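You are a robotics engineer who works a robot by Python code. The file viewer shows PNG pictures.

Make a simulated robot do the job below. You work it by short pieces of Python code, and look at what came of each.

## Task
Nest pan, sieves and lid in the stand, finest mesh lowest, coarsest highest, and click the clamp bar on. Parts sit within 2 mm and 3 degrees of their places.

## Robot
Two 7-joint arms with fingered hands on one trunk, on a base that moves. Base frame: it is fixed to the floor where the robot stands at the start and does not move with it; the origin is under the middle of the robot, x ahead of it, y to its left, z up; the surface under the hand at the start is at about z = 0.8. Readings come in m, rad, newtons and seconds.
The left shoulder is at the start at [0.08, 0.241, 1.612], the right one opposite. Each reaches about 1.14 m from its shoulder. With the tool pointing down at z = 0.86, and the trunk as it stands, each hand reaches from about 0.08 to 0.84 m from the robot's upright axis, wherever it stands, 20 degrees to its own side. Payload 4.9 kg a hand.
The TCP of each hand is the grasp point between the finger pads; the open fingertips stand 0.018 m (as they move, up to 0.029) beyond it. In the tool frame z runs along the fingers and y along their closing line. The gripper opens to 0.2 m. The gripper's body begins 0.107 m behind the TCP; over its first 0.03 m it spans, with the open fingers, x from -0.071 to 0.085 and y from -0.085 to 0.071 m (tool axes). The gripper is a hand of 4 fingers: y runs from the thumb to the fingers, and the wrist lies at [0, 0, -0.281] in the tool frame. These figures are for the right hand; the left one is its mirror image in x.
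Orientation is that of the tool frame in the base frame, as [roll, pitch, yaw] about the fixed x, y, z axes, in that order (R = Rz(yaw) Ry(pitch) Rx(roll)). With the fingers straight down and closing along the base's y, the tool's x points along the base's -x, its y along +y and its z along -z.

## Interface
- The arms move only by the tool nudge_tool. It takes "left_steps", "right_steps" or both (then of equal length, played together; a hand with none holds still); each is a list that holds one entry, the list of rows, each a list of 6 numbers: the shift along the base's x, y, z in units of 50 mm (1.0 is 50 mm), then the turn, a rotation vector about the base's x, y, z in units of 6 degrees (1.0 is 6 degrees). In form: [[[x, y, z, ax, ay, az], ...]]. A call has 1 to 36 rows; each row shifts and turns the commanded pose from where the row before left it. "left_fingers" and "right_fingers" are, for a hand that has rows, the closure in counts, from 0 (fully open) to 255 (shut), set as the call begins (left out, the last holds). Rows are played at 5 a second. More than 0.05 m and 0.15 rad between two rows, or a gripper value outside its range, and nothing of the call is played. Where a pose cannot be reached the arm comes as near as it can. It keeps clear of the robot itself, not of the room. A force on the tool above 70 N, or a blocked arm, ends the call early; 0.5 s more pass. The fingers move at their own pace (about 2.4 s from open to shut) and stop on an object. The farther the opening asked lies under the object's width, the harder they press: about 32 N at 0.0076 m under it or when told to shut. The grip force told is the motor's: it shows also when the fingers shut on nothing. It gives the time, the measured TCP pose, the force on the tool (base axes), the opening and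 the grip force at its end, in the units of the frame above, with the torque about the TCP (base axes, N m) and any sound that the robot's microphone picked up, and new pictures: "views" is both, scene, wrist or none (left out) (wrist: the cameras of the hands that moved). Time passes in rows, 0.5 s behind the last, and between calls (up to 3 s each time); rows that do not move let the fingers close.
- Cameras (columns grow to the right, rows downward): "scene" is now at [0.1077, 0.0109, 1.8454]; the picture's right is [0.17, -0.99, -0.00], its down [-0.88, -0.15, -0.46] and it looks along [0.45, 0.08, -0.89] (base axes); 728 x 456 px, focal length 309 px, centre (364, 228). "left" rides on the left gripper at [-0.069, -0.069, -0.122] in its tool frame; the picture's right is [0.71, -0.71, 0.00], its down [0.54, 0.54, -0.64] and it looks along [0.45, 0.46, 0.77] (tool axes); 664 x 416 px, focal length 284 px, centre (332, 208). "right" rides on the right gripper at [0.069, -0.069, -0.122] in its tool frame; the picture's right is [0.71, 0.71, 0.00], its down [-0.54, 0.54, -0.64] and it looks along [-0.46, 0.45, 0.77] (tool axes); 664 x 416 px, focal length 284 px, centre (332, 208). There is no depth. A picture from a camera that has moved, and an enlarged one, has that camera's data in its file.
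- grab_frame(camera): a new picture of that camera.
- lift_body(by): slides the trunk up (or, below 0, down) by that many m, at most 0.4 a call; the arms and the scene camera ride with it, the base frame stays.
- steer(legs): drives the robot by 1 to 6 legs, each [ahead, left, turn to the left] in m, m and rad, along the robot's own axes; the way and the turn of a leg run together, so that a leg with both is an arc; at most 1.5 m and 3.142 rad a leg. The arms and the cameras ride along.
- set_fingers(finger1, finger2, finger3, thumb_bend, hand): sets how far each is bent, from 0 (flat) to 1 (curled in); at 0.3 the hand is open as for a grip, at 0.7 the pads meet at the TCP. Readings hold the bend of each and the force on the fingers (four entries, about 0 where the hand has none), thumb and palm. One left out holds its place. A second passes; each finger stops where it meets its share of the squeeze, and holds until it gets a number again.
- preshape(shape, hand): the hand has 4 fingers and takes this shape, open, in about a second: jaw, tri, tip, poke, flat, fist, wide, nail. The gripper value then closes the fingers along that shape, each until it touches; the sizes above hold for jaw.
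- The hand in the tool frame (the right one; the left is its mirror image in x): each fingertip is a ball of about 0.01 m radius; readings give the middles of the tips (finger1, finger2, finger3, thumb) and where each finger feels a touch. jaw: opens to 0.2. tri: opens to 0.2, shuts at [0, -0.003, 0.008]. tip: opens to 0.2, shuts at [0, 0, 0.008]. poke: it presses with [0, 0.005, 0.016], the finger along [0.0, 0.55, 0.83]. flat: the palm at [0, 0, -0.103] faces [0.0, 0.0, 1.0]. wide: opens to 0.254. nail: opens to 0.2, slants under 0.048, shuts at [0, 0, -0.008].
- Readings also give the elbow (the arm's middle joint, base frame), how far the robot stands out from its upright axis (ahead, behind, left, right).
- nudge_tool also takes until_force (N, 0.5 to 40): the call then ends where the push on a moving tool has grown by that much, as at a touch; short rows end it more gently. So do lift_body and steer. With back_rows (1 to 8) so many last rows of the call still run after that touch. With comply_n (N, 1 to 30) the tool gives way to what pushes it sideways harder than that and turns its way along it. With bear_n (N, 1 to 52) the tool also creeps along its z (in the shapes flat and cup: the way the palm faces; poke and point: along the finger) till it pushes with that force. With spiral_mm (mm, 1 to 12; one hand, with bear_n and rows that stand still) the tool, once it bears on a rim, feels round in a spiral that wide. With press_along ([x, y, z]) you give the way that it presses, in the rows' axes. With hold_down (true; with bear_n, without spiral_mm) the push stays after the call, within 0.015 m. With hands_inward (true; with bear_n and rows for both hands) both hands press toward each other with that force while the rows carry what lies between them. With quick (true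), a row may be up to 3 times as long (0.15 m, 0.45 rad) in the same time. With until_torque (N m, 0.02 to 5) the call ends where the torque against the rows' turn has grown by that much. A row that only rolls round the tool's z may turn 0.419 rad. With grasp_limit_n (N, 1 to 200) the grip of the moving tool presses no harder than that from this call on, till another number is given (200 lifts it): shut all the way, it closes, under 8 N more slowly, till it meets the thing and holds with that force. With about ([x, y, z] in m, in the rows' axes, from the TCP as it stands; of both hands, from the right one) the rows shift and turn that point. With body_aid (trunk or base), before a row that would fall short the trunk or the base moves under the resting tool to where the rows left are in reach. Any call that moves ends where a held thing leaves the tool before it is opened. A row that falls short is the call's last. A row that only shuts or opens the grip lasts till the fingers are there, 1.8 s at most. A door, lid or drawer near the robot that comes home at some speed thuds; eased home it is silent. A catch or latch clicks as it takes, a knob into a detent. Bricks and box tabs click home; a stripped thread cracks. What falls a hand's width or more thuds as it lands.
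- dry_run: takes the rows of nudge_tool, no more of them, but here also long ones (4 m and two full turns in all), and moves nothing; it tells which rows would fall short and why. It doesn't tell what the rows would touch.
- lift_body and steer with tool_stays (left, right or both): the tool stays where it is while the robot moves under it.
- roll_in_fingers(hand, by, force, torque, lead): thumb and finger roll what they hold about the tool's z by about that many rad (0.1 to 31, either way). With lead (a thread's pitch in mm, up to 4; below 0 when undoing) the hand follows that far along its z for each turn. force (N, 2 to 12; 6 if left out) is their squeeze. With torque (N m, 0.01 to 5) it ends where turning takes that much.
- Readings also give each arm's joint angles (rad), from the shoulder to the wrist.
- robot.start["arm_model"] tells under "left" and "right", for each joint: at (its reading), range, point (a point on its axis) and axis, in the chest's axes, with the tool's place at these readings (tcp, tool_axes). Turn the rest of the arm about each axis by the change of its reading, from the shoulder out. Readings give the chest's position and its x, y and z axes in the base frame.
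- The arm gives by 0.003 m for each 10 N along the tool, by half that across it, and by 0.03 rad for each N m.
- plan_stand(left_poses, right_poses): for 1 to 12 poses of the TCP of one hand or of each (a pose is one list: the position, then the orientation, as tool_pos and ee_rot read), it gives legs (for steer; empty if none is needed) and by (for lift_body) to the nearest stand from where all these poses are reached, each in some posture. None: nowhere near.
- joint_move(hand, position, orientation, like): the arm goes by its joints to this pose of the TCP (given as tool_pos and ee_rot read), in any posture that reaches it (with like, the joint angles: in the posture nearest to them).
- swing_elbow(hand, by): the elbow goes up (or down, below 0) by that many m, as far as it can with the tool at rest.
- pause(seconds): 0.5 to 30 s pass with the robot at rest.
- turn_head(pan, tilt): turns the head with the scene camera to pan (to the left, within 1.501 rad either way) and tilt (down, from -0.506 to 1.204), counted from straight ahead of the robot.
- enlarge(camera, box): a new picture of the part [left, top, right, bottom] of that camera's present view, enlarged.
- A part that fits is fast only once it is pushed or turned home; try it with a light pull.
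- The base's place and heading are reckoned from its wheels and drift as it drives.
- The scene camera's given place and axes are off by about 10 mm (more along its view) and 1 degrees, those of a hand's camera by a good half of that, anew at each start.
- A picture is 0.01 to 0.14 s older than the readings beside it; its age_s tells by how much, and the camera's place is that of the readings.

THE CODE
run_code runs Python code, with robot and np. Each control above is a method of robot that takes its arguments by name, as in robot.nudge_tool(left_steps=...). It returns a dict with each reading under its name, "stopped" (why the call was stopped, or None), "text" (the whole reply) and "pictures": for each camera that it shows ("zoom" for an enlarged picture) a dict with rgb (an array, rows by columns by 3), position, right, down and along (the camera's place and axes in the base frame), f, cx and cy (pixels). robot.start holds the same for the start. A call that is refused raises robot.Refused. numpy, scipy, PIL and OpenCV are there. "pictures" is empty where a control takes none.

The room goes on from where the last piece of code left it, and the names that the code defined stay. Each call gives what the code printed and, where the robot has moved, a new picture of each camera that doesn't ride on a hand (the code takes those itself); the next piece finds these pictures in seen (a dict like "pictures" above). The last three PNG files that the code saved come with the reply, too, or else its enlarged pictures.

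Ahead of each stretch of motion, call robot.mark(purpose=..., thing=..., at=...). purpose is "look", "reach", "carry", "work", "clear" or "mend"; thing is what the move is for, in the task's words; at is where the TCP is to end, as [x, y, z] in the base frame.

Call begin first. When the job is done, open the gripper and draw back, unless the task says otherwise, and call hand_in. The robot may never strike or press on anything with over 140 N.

Request:
begin()

```text
The code runs in /workdir/runs/start0.
time_s: 0.0
left_tool_pos: [0.6303, 0.2507, 1.043]
left_ee_rot: [3.141, -0.002, 3.141]
left_ft_force: [0.2, -0.5, -0.7]
left_ft_torque: [-0.03, 0.05, 0.0]
left_opening: 0.2001
left_grip_force: 0.1
left_shape: jaw
left_bend: [0.3, 0.3, 0.3, 0.3]
left_finger forces: [0.0, 0.0, 0.1, 0.1, 0.0, 0.0]
left_fingertips: [[-0.1099, -0.0005, 0.0081], [0.0002, 0.1095, 0.0081], [0.1096, -0.0004, 0.0081], [0.0003, -0.1104, 0.0084]]
left_joint angles: [0.003, 0.255, 0.019, 1.754, -0.005, -2.005, 1.546]
left_elbow: [0.2339, 0.2397, 1.1893]
right_tool_pos: [0.7318, -0.3174, 1.1453]
right_ee_rot: [3.141, -0.002, 3.141]
right_ft_force: [0.1, 0.1, 0.6]
right_ft_torque: [0.01, 0.01, -0.02]
right_opening: 0.1998
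right_grip_force: 0.0
right_shape: jaw
right_bend: [0.3, 0.3, 0.3, 0.3]
right_finger forces: [0.1, 0.0, 0.0, 0.1, 0.0, 0.0]
right_fingertips: [[0.1092, 0.0, 0.0084], [0.0007, 0.1093, 0.0087], [-0.1096, -0.0001, 0.0082], [0.0, -0.1095, 0.0076]]
right_joint angles: [0.62, 0.684, -0.764, 1.539, 0.506, -2.014, -1.316]
right_elbow: [0.3466, -0.3942, 1.2858]
trunk travel left (down, up): [-0.629, 0.211]
robot x, y, heading: [0.0002, 0.0014, 0.002]
stands out: [0.852, 0.3, 0.372, 0.476]
chest position: [0.0069, -0.0006, 1.6109]
chest axes: [[1.0, 0.0, -0.0044], [0.0, 1.0, 0.0006], [0.0044, -0.0006, 1.0]]
head pan, tilt: [0.171, 1.093]
at 0 s; pictures: scene
```

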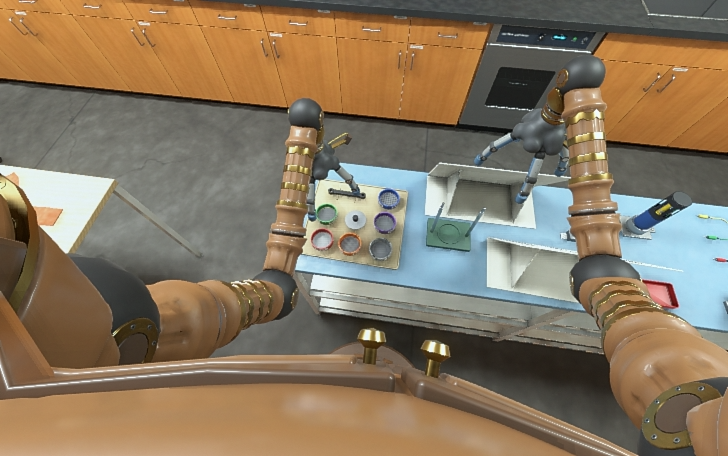

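```python
from PIL import Image
import json
print(robot.start.keys())
print(robot.start['arm_model'])
p=robot.start['pictures']['scene']
print({k:v for k,v in p.items() if k!='rgb'})
z1=robot.enlarge(camera='scene',box=[295,170,415,280])
z2=robot.enlarge(camera='scene',box=[400,170,510,270])
for z in (z1,z2):
    print({k:v for k,v in z['pictures']['zoom'].items() if k!='rgb'}, z['pictures']['zoom']['rgb'].shape)
l=robot.grab_frame(camera='left')
Image.fromarray(z1['pictures']['zoom']['rgb']).save('z1.png')
Image.fromarray(z2['pictures']['zoom']['rgb']).save('z2.png')
Image.fromarray(l['pictures']['left']['rgb']).save('l.png')
```

```text
dict_keys(['stopped', 'text', 'time_s', 'left_tool_pos', 'left_ee_rot', 'left_ft_force', 'left_ft_torque', 'left_opening', 'left_grip_force', 'left_shape', 'left_bend', 'left_finger forces', 'left_fingertips', 'left_joint angles', 'left_elbow', 'right_tool_pos', 'right_ee_rot', 'right_ft_force', 'right_ft_torque', 'right_opening', 'right_grip_force', 'right_shape', 'right_bend', 'right_finger forces', 'right_fingertips', 'right_joint angles', 'right_elbow', 'trunk travel left (down, up)', 'robot x, y, heading', 'stands out', 'chest position', 'chest axes', 'head pan, tilt', 'pictures', 'arm_model'])
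{'left': {'at': [0.00419, 0.25429, 0.01885, 1.7544, -0.00506, -2.00521, 1.54636], 'range': [[-1.8675, 1.8675], [-1.15192, 2.16421], [-2.56563, 2.56563], [0.03491, 2.56563], [-2.86234, 2.86234], [-2.00713, 2.00713], [-3.00197, 3.00197]], 'point': [[0.0724, 0.242, 0.1106], [0.0729, 0.2419, 0.0003], [0.1072, 0.242, -0.1294], [0.2273, 0.2431, -0.4214], [0.3644, 0.2463, -0.4023], [0.618, 0.2526, -0.2822], [0.6185, 0.2525, -0.3522]], 'axis': [[-0.0044, 0.0006, 1.0], [0.0042, -1.0, 0.0006], [-0.2558, -0.0005, 0.9667], [0.0224, -0.9997, 0.0054], [-0.9035, -0.0225, -0.4279], [0.0246, -0.9997, 0.0008], [-0.0078, 0.0006, 1.0]], 'slides': [False, False, False, False, False, False, False], 'tcp': [0.6202, 0.2524, -0.5629], 'tool_axes': [[-1.0, -0.0001, -0.0078], [-0.0001, 1.0, -0.0006], [0.0078, -0.0006, -1.0]]}, 'right': {'at': [0.61994, 0.68452, -0.76533, 1.54025, 0.50597, -2.01446, -1.3158], 'range': [[-1.8675, 1.8675], [-1.15192, 2.16421], [-2.56563, 2.56563], [0.03491, 2.56563], [-2.86234, 2.86234], [-2.00713, 2.00713], [-3.00197, 3.00197]], 'point': [[0.0724, -0.2399, 0.1109], [0.0729, -0.24, 0.0006], [0.1424, -0.2893, -0.103], [0.34, -0.3945, -0.3257], [0.4754, -0.3799, -0.3007], [0.7197, -0.3159, -0.1783], [0.7203, -0.3159, -0.2483]], 'axis': [[0.0044, -0.0006, -1.0], [-0.581, -0.8139, -0.0021], [0.518, -0.3678, -0.7722], [0.0159, -0.8985, 0.4386], [0.8706, 0.2281, 0.4358], [0.2522, -0.9677, 0.0028], [0.0078, -0.0009, -1.0]], 'slides': [False, False, False, False, False, False, False], 'tcp': [0.7219, -0.3161, -0.459], 'tool_axes': [[-1.0, 0.0001, -0.0078], [0.0001, 1.0, -0.0009], [0.0078, -0.0009, -1.0]]}}
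{'position': array([0.1077, 0.0109, 1.8454]), 'right': array([ 0.17  , -0.9854, -0.0013]), 'down': array([-0.8767, -0.1506, -0.4568]), 'along': array([ 0.45  ,  0.0788, -0.8896]), 'f': 309.4, 'cx': 364.0, 'cy': 228.0, 'age_s': 0.09}
{'position': array([0.1077, 0.0109, 1.8454]), 'right': array([ 0.17  , -0.9854, -0.0013]), 'down': array([-0.8767, -0.1506, -0.4568]), 'along': array([ 0.45  ,  0.0788, -0.8896]), 'f': 1282.7, 'cx': 401.3, 'cy': 240.4, 'age_s': 0.09} (456, 728, 3)
{'position': array([0.1077, 0.0109, 1.8454]), 'right': array([ 0.17  , -0.9854, -0.0013]), 'down': array([-0.8767, -0.1506, -0.4568]), 'along': array([ 0.45  ,  0.0788, -0.8896]), 'f': 1411.0, 'cx': -51.0, 'cy': 264.5, 'age_s': 0.09} (456, 728, 3)
at 0 s; pictures: z1.png, z2.png, l.png
```

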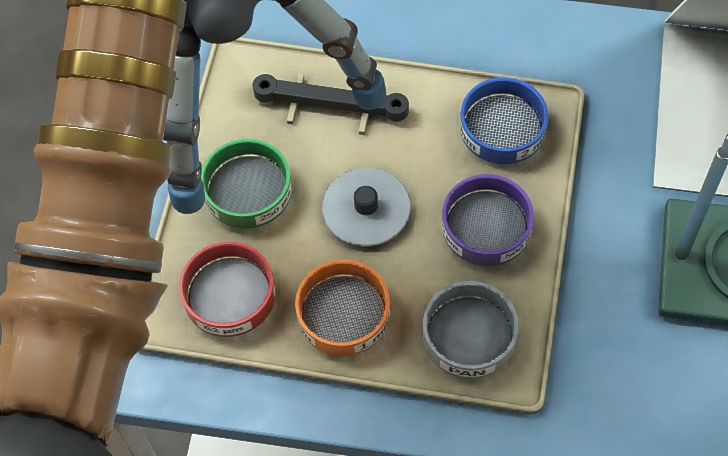

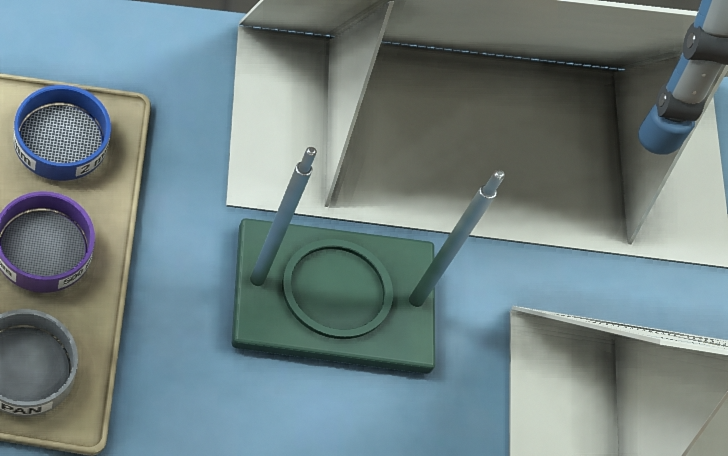

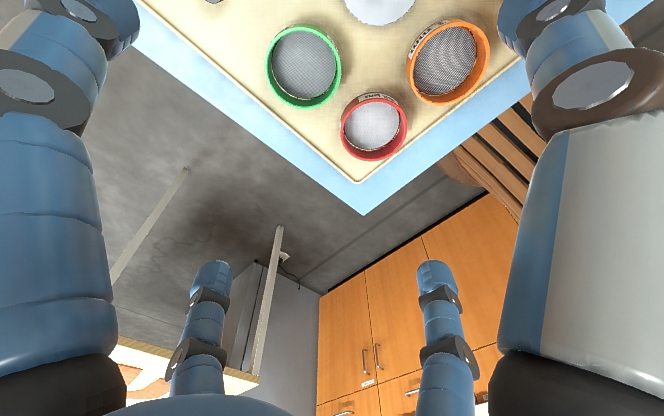

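```python
def zoom(cam,box,name):
    z=robot.enlarge(camera=cam,box=box)['pictures']['zoom']
    Image.fromarray(z['rgb']).save(name)
    return z
Z={}
Z['a']=zoom('scene',[305,220,375,264],'a.png')
Z['b']=zoom('scene',[340,205,410,270],'b.png')
Z['c']=zoom('scene',[320,178,410,232],'c.png')
for k in Z: print({a:v for a,v in Z[k].items() if a!='rgb'})
```

```text
{'position': array([0.1077, 0.0109, 1.8454]), 'right': array([ 0.17  , -0.9854, -0.0013]), 'down': array([-0.8767, -0.1506, -0.4568]), 'along': array([ 0.45  ,  0.0788, -0.8896]), 'f': 3206.8, 'cx': 612.7, 'cy': 82.9, 'age_s': 0.09}
{'position': array([0.1077, 0.0109, 1.8454]), 'right': array([ 0.17  , -0.9854, -0.0013]), 'down': array([-0.8767, -0.1506, -0.4568]), 'along': array([ 0.45  ,  0.0788, -0.8896]), 'f': 2170.8, 'cx': 286.8, 'cy': 161.4, 'age_s': 0.09}
{'position': array([0.1077, 0.0109, 1.8454]), 'right': array([ 0.17  , -0.9854, -0.0013]), 'down': array([-0.8767, -0.1506, -0.4568]), 'along': array([ 0.45  ,  0.0788, -0.8896]), 'f': 2502.9, 'cx': 355.9, 'cy': 414.0, 'age_s': 0.09}
at 0 s; pictures: a.png, b.png, c.png
```

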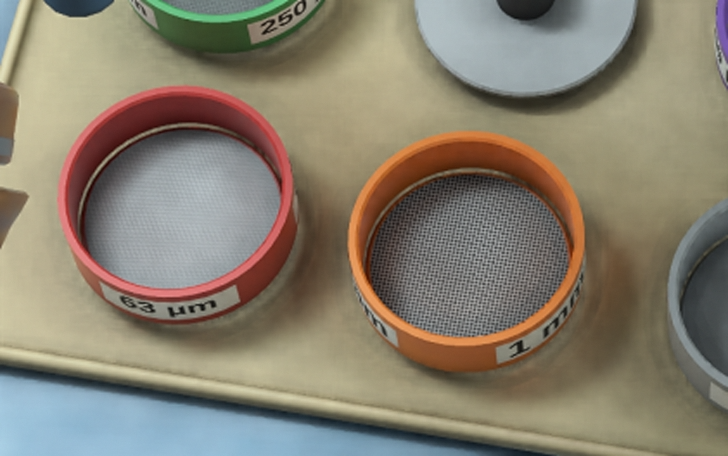

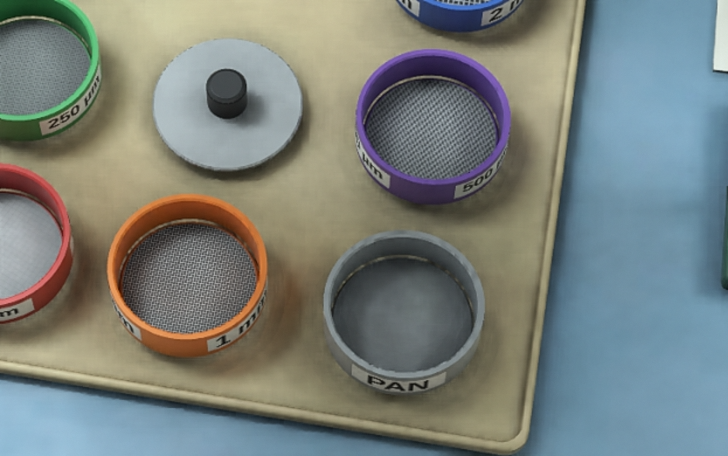

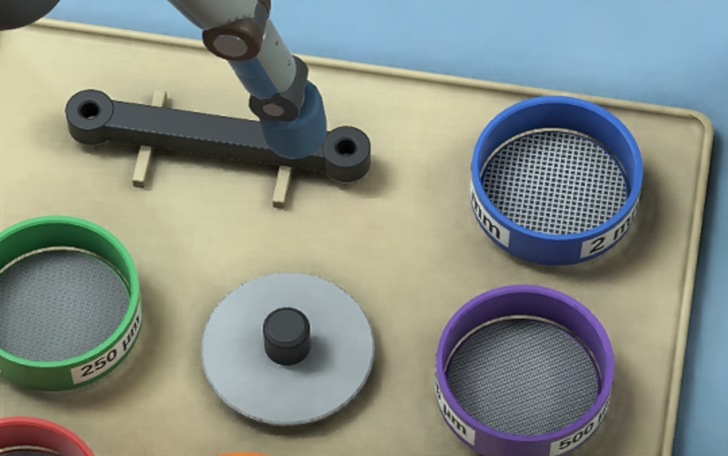

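```python
Z['s']=zoom('scene',[418,198,494,254],'s.png')
r=robot.grab_frame(camera='right')['pictures']['right']
Image.fromarray(r['rgb']).save('r.png')
Z['r0']=r
Z['l0']=l['pictures']['left']
Z['l1']=zoom('left',[250,0,510,170],'l1.png')
for k in ['s','r0','l0','l1']: print(k,{a:v for a,v in Z[k].items() if a!='rgb'})
```

```text
s {'position': array([0.1077, 0.0109, 1.8454]), 'right': array([ 0.17  , -0.9854, -0.0013]), 'down': array([-0.8767, -0.1506, -0.4568]), 'along': array([ 0.45  ,  0.0788, -0.8896]), 'f': 2519.6, 'cx': -385.1, 'cy': 244.3, 'age_s': 0.09}
r0 {'position': array([ 0.6643, -0.387 ,  1.2681]), 'right': array([-0.7078,  0.7064,  0.0011]), 'down': array([0.5421, 0.5421, 0.6421]), 'along': array([ 0.4529,  0.4551, -0.7667]), 'f': 284.5, 'cx': 332.0, 'cy': 208.0, 'age_s': 0.081}
l0 {'position': array([0.6971, 0.1815, 1.1649]), 'right': array([-7.073e-01, -7.070e-01,  2.000e-04]), 'down': array([-0.5411,  0.5416,  0.6434]), 'along': array([-0.455 ,  0.455 , -0.7655]), 'f': 284.5, 'cx': 332.0, 'cy': 208.0, 'age_s': 0.076}
l1 {'position': array([0.6971, 0.1815, 1.1649]), 'right': array([-7.073e-01, -7.070e-01,  2.000e-04]), 'down': array([-0.5411,  0.5416,  0.6434]), 'along': array([-0.455 ,  0.455 , -0.7655]), 'f': 696.1, 'cx': 214.5, 'cy': 509.0, 'age_s': 0.076}
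at 0 s; pictures: s.png, r.png, l1.png
```

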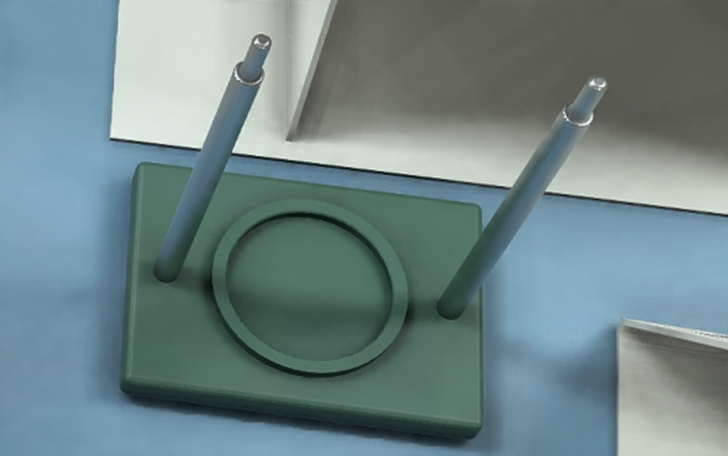

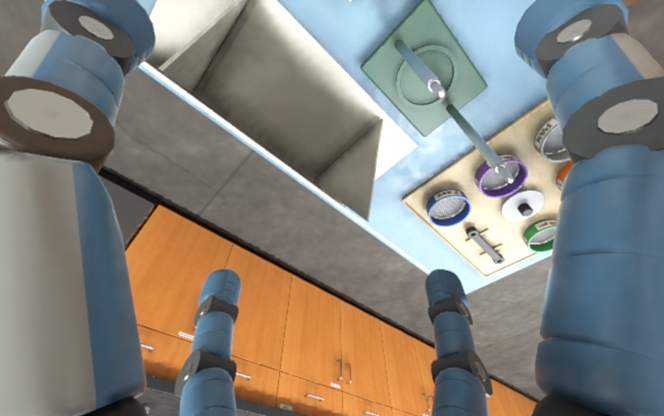

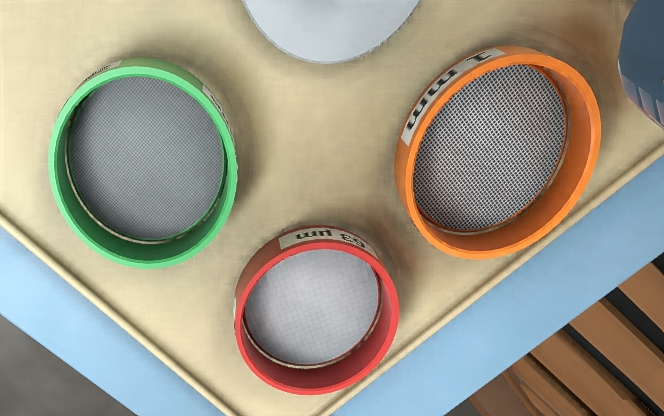

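```python
Z['r1']=zoom('right',[350,0,530,190],'r1.png')
Z['r2']=zoom('right',[400,140,570,280],'r2.png')
Z['r3']=zoom('right',[380,25,480,125],'r3.png')
for k in ['r1','r2','r3']: print(k,{a:v for a,v in Z[k].items() if a!='rgb'})
```

```text
r1 {'position': array([ 0.6643, -0.387 ,  1.2681]), 'right': array([-0.7078,  0.7064,  0.0011]), 'down': array([0.5421, 0.5421, 0.6421]), 'along': array([ 0.4529,  0.4551, -0.7667]), 'f': 622.8, 'cx': 95.5, 'cy': 455.4, 'age_s': 0.081}
r2 {'position': array([ 0.6643, -0.387 ,  1.2681]), 'right': array([-0.7078,  0.7064,  0.0011]), 'down': array([0.5421, 0.5421, 0.6421]), 'along': array([ 0.4529,  0.4551, -0.7667]), 'f': 845.3, 'cx': -122.6, 'cy': 202.1, 'age_s': 0.081}
r3 {'position': array([ 0.6643, -0.387 ,  1.2681]), 'right': array([-0.7078,  0.7064,  0.0011]), 'down': array([0.5421, 0.5421, 0.6421]), 'along': array([ 0.4529,  0.4551, -0.7667]), 'f': 1183.4, 'cx': -75.7, 'cy': 761.3, 'age_s': 0.081}
at 0 s; pictures: r1.png, r2.png, r3.png
```

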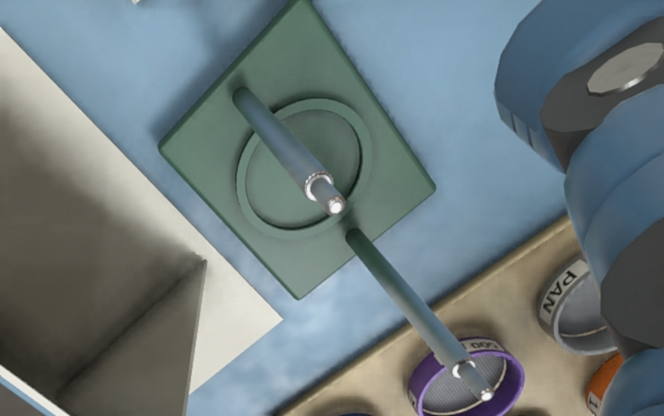

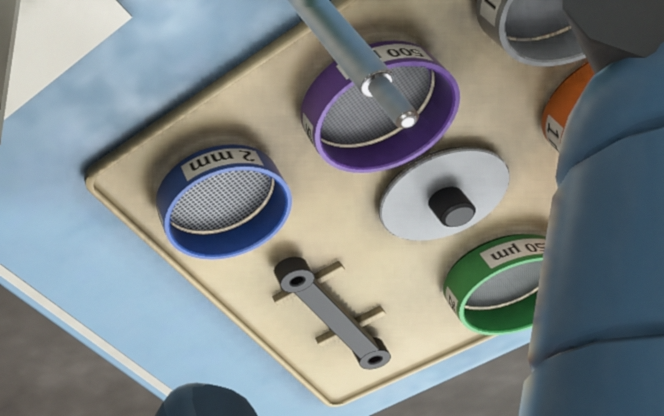

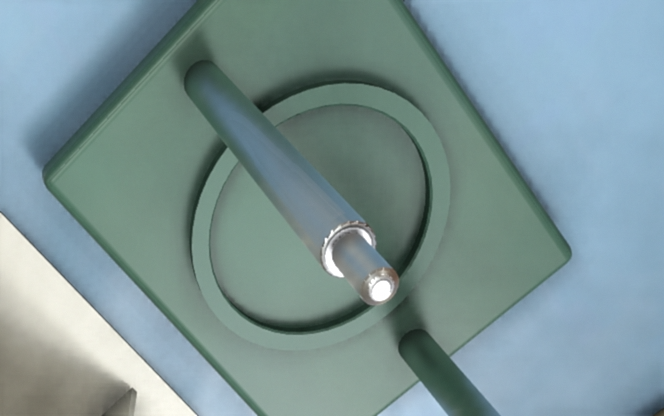

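```python
def ray(c,u,v):
    d=np.array(c['along'])+np.array(c['right'])*(u-c['cx'])/c['f']+np.array(c['down'])*(v-c['cy'])/c['f']
    return np.array(c['position']),d/np.linalg.norm(d)
def onz(c,u,v,z):
    o,d=ray(c,u,v); return o+d*(z-o[2])/d[2]
def proj(c,P):
    P=np.atleast_2d(P)-np.array(c['position'])
    w=P@np.array(c['along'])
    return np.c_[c['cx']+c['f']*(P@np.array(c['right']))/w, c['cy']+c['f']*(P@np.array(c['down']))/w]
def tri(*obs):
    A=np.zeros((3,3));b=np.zeros(3);R=[]
    for c,u,v in obs:
        o,d=ray(c,u,v);M=np.eye(3)-np.outer(d,d);A+=M;b+=M@o;R.append((o,M))
    P=np.linalg.solve(A,b)
    return P.round(4),[round(float(np.linalg.norm(M@(P-o))),4) for o,M in R]
np.set_printoptions(precision=4,suppress=True,linewidth=160)
print('postL top',tri((Z['s'],261,41),(Z['r1'],486,396)))
print('postR top',tri((Z['s'],597,84),(Z['r1'],335,207)))
print('postL sh',tri((Z['s'],249,73),(Z['r1'],463,368)))
print('postR sh',tri((Z['s'],577,116),(Z['r1'],318,186)))
print('postL foot',tri((Z['s'],166,272),(Z['r1'],354,237)))
print('postR foot',tri((Z['s'],450,309),(Z['r1'],243,96)))
print('ring',tri((Z['s'],310,286),(Z['r3'],322,216)))
print('bar holeR',tri((Z['c'],346,147),(Z['r2'],296,280)))
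print('bar holeL',tri((Z['c'],89,109),(Z['r2'],375,359)))
print('knob',tri((Z['c'],287,327),(Z['r2'],459,215)))
print('blue rim',tri((Z['c'],557,169),(Z['r2'],227,211)))
print('purple rim',tri((Z['c'],525,360),(Z['r2'],387,115)))
print('green rim',tri((Z['c'],50,292),(Z['l1'],144,168)))
print('red rim',tri((Z['a'],177,193),(Z['l1'],319,317)))
print('orange rim',tri((Z['a'],466,242),(Z['l1'],503,157)))
```

```text
postL top (array([ 0.6504, -0.1433,  1.0281]), [0.002, 0.002])
postR top (array([ 0.6539, -0.2687,  1.0271]), [0.0028, 0.0028])
postL sh (array([ 0.6503, -0.1439,  1.0048]), [0.0019, 0.0019])
postR sh (array([ 0.6536, -0.2691,  1.0034]), [0.0027, 0.0027])
postL foot (array([ 0.6492, -0.1443,  0.8342]), [0.0021, 0.0021])
postR foot (array([ 0.6523, -0.2702,  0.8334]), [0.0021, 0.0021])
ring (array([ 0.6498, -0.2082,  0.8379]), [0.0007, 0.0007])
bar holeR (array([0.7561, 0.1289, 0.8413]), [0.0002, 0.0002])
bar holeL (array([0.7552, 0.254 , 0.8419]), [0.0008, 0.0008])
knob (array([0.6499, 0.1376, 0.8501]), [0.0002, 0.0002])
blue rim (array([0.7556, 0.0279, 0.8494]), [0.0002, 0.0002])
purple rim (array([0.6501, 0.028 , 0.8504]), [0.0009, 0.0009])
green rim (array([0.6606, 0.2575, 0.8306]), [0.0047, 0.0047])
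red rim (array([0.5522, 0.2476, 0.8322]), [0.0042, 0.0042])
orange rim (array([0.5515, 0.1438, 0.8282]), [0.0032, 0.0032])
at 0 s; pictures: none, as the robot has not moved
```

```python
Z['hr']=zoom('scene',[465,50,625,210],'hr.png')
Z['hl']=zoom('scene',[275,90,375,225],'hl.png')
Z['hr2']=zoom('scene',[495,85,595,175],'hr2.png')
for k in ['hr','hl','hr2']: print(k,{a:v for a,v in Z[k].items() if a!='rgb'})
from scipy.spatial.transform import Rotation as Rot
def Rm(e): return Rot.from_euler('xyz',e).as_matrix()
S=robot.start
for h,k in (('right','hr'),('left','hl')):
    R=Rm(S[h+'_ee_rot']);t=np.array(S[h+'_tool_pos'])
    tips=np.array(S[h+'_fingertips'])@R.T+t
    print(h,tips,proj(Z[k],tips))
    ax=np.array([[0,0,z] for z in (0,-.103,-.135,-.165,-.211,-.281)])@R.T+t
    print(proj(Z[k],ax), (ax-Z[k]['position'])@Z[k]['along'])
```

```text
hr {'position': array([0.1077, 0.0109, 1.8454]), 'right': array([ 0.17  , -0.9854, -0.0013]), 'down': array([-0.8767, -0.1506, -0.4568]), 'along': array([ 0.45  ,  0.0788, -0.8896]), 'f': 881.9, 'cx': -151.8, 'cy': 507.3, 'age_s': 0.09}
hl {'position': array([0.1077, 0.0109, 1.8454]), 'right': array([ 0.17  , -0.9854, -0.0013]), 'down': array([-0.8767, -0.1506, -0.4568]), 'along': array([ 0.45  ,  0.0788, -0.8896]), 'f': 1045.2, 'cx': 495.7, 'cy': 466.1, 'age_s': 0.09}
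hr2 {'position': array([0.1077, 0.0109, 1.8454]), 'right': array([ 0.17  , -0.9854, -0.0013]), 'down': array([-0.8767, -0.1506, -0.4568]), 'along': array([ 0.45  ,  0.0788, -0.8896]), 'f': 1567.8, 'cx': -553.1, 'cy': 724.5, 'age_s': 0.09}
right [[ 0.6226 -0.3173  1.1371]
 [ 0.7311 -0.2081  1.1367]
 [ 0.8414 -0.3176  1.1369]
 [ 0.7317 -0.4269  1.1376]] [[282.745  424.5625]
 [166.6137 319.978 ]
 [272.1881 252.4208]
 [390.2716 348.3866]]
[[280.7327 328.565 ]
 [331.0483 254.7884]
 [349.1553 228.2386]
 [367.41   201.4722]
 [398.1394 156.4144]
 [452.5777  76.5929]] [0.8778 0.7862 0.7578 0.7311 0.6903 0.628 ]
left [[0.7402 0.2501 1.0347]
 [0.6301 0.3602 1.035 ]
 [0.5207 0.2504 1.0351]
 [0.6299 0.1403 1.0345]] [[365.9834 241.5012]
 [225.4338 316.8741]
 [309.6917 434.4905]
 [454.9483 350.4855]]
[[337.59   328.1545]
 [321.0281 257.4243]
 [315.1546 232.3405]
 [309.2787 207.2465]
 [299.4891 165.4386]
 [282.4533  92.6847]] [0.9679 0.8763 0.8479 0.8212 0.7804 0.7181]
at 0 s; pictures: hr.png, hl.png, hr2.png
```

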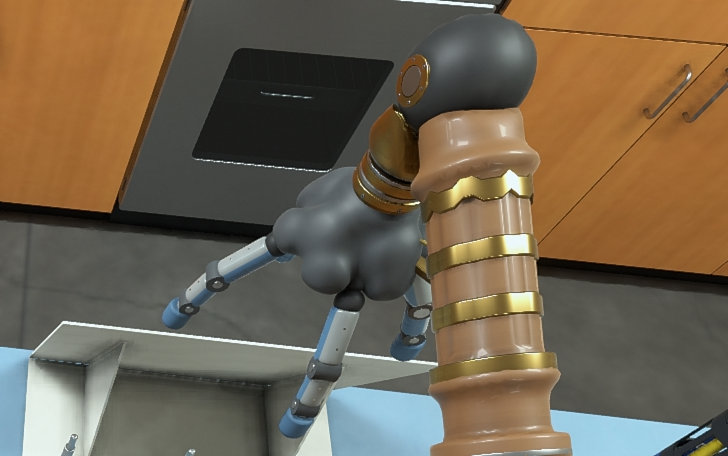

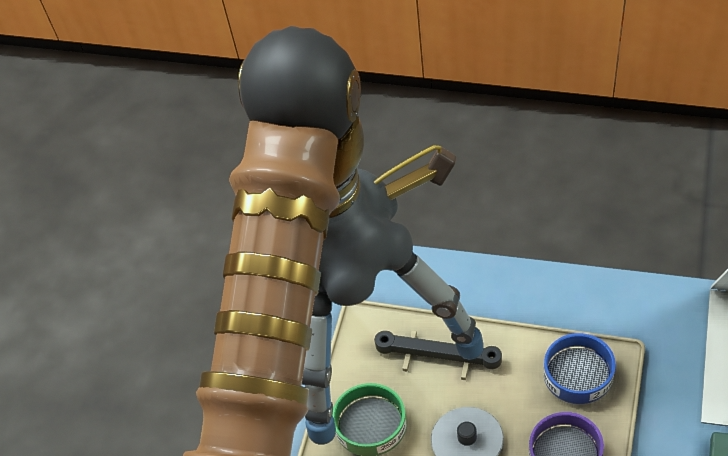

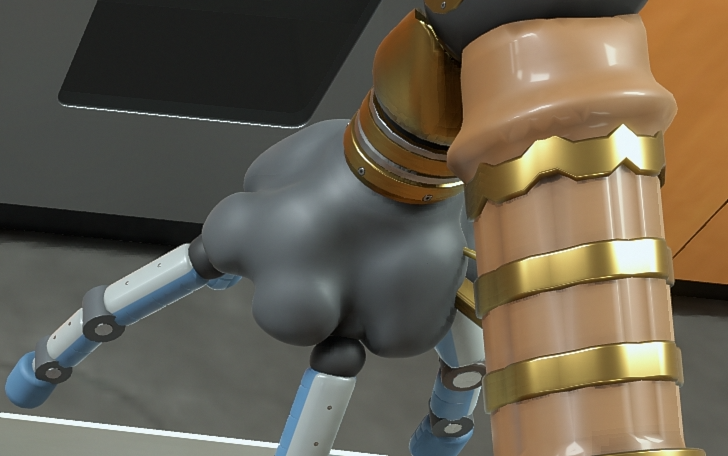

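```python
import cv2
def tool2base(rd,h,P):
    return np.atleast_2d(P)@Rm(rd[h+'_ee_rot']).T+np.array(rd[h+'_tool_pos'])
Z['hr3']=zoom('scene',[505,100,585,165],'hr3.png')
Z['hl3']=zoom('scene',[305,120,365,180],'hl3.png')
def overlay(c,curves,name,off=(0,0),scale=2):
    im=cv2.resize(np.ascontiguousarray(c['rgb']),None,fx=scale,fy=scale,interpolation=cv2.INTER_CUBIC)
    for P,col in curves:
        q=(proj(c,P)+np.array(off))*scale
        if len(q)==1: cv2.circle(im,tuple(np.round(q[0]).astype(int)),3,col,1)
        else: cv2.polylines(im,[np.round(q*16).astype(np.int32)],False,col,1,cv2.LINE_AA,4)
    Image.fromarray(im).save(name)
th=np.linspace(0,2*np.pi,73)
def circ(c,r): return np.c_[c[0]+r*np.cos(th),c[1]+r*np.sin(th),np.full_like(th,c[2])]
for h,k,o in (('right','hr3',(.0115,0)),('left','hl3',(.0105,-.003))):
    cur=[]
    for z,col in ((-.103,(255,0,0)),(-.125,(0,255,0)),(-.145,(255,255,0)),(-.165,(0,255,255))):
        cur.append((tool2base(S,h,circ([0,0,z],.06)),col))
        for a in range(8):
            cur.append((tool2base(S,h,[[.06*np.cos(a*np.pi/4),.06*np.sin(a*np.pi/4),z]]),col))
    overlay(Z[k],cur,k+'o.png',off=np.array(o)*Z[k]['f'])
```

```text
at 0 s; pictures: hl3.png, hr3o.png, hl3o.png
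```

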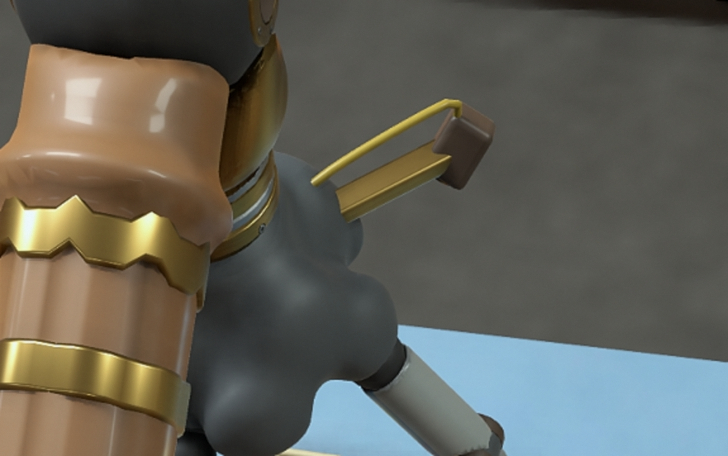

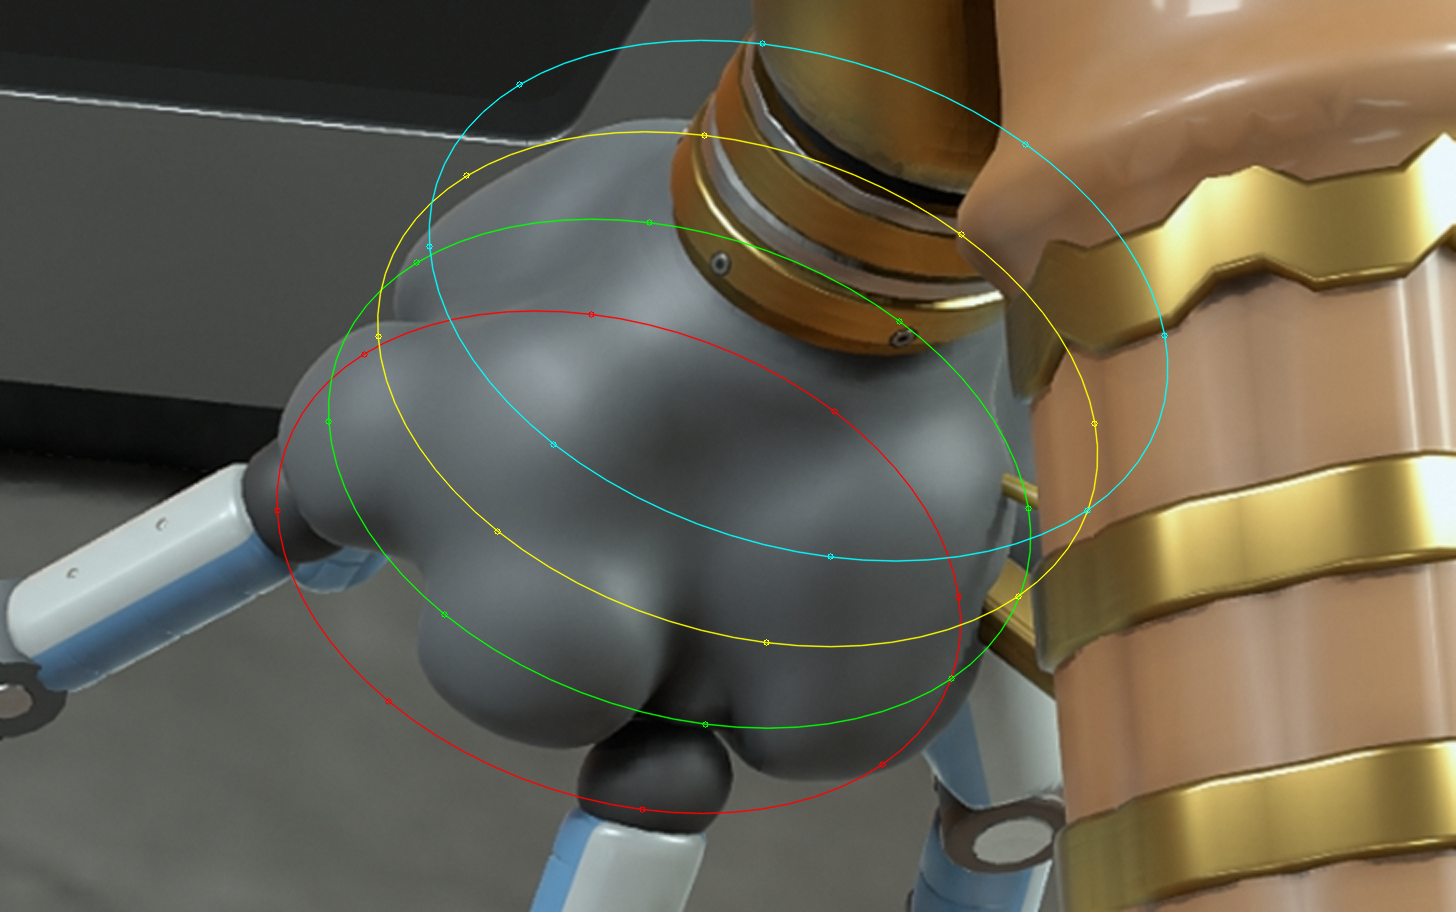

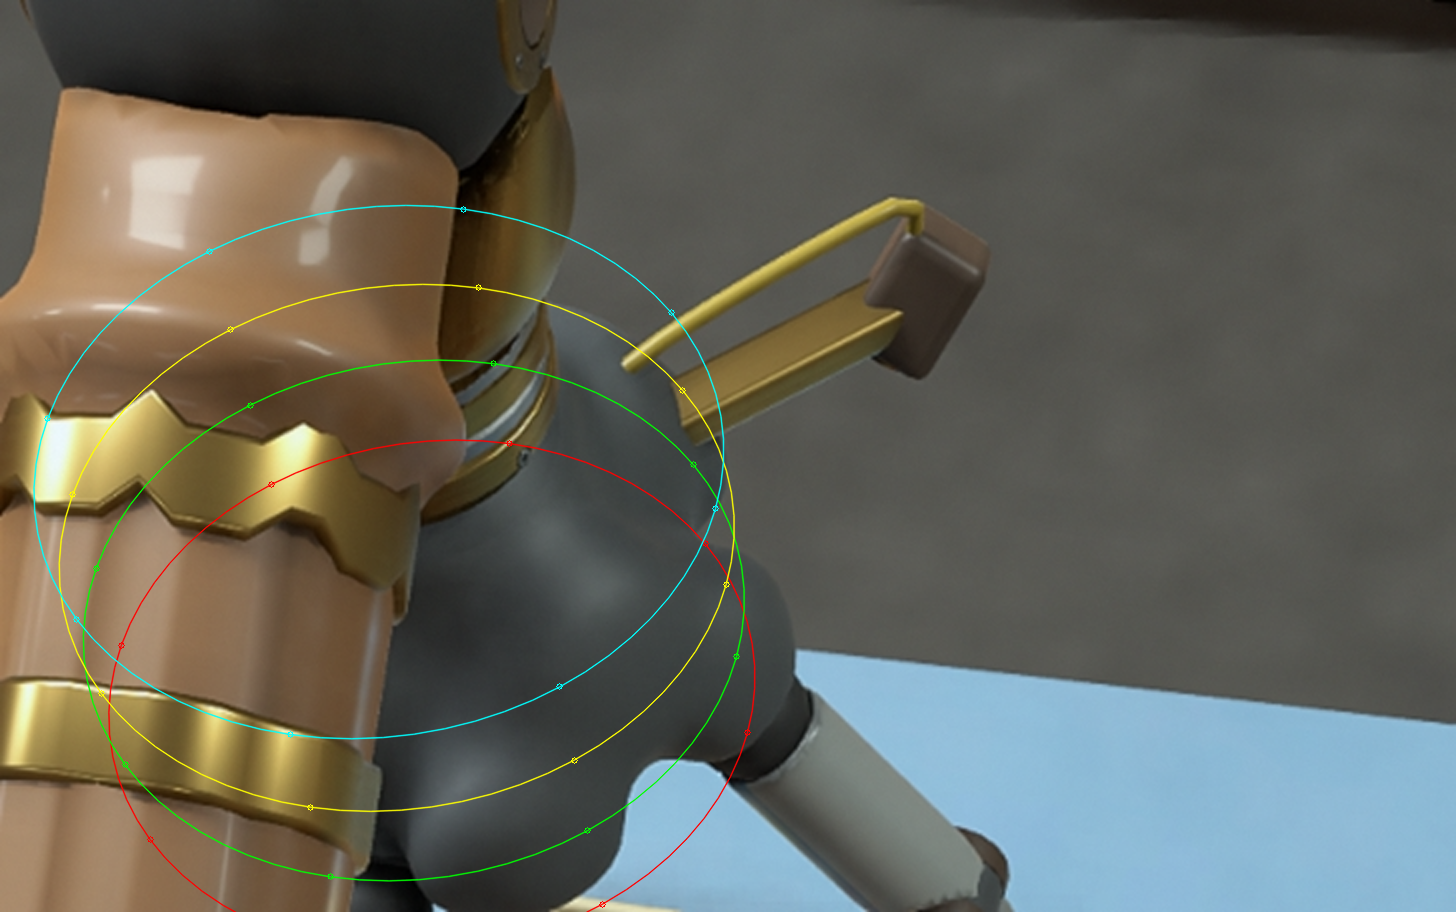

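```python
from scipy.optimize import least_squares
from scipy.ndimage import map_coordinates, gaussian_filter
def zoom_q(cam,box):
    return robot.enlarge(camera=cam,box=[float(b) for b in box])['pictures']['zoom']
def zoom_at(cam,full,P,half):
    q=proj(full,np.array(P))[0]; dep=(np.array(P)-full['position'])@full['along']
    s=half*full['f']/dep; H,W=full['rgb'].shape[:2]
    b=[max(0,q[0]-s),max(0,q[1]-s),min(W,q[0]+s),min(H,q[1]+s)]
    return zoom_q(cam,[round(x) for x in b])
G=dict(pan=(.548,.03,.84),red=(.552,.248,.835),orange=(.551,.143,.835),green=(.658,.255,.835),purple=(.65,.028,.845),blue=(.755,.028,.845),lid=(.65,.138,.83),bar=(.755,.19,.84),ring=(.65,-.208,.838))
sc0=S['pictures']['scene']
V={}
for k,P in G.items():
    V['s0_'+k]=zoom_at('scene',sc0,P,.08 if k=='bar' else .056)
def montage(ims,name,cols=3,sc=1):
    h=max(i.shape[0] for i in ims);w=max(i.shape[1] for i in ims)
    rows=(len(ims)+cols-1)//cols
    M=np.zeros((rows*h,cols*w,3),np.uint8)
    for n,i in enumerate(ims): M[n//cols*h:n//cols*h+i.shape[0],n%cols*w:n%cols*w+i.shape[1]]=i
    if sc!=1: M=cv2.resize(M,None,fx=sc,fy=sc,interpolation=cv2.INTER_AREA)
    Image.fromarray(M).save(name)
montage([V['s0_'+k]['rgb'] for k in G],'m.png')
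for k in V: print(k,V[k]['f'],V[k]['cx'],V[k]['cy'])
```

```text
s0_pan 4409.4 136.0 -57.0
s0_red 4551.6 1003.9 73.5
s0_orange 4551.6 584.6 14.7
s0_green 4703.3 956.8 456.0
s0_purple 4551.6 55.1 308.9
s0_blue 4865.5 -21.2 691.9
s0_lid 4703.3 493.2 349.6
s0_bar 3441.4 547.5 611.7
s0_ring 4551.6 -893.7 161.8
at 0 s; pictures: none, as the robot has not moved
```

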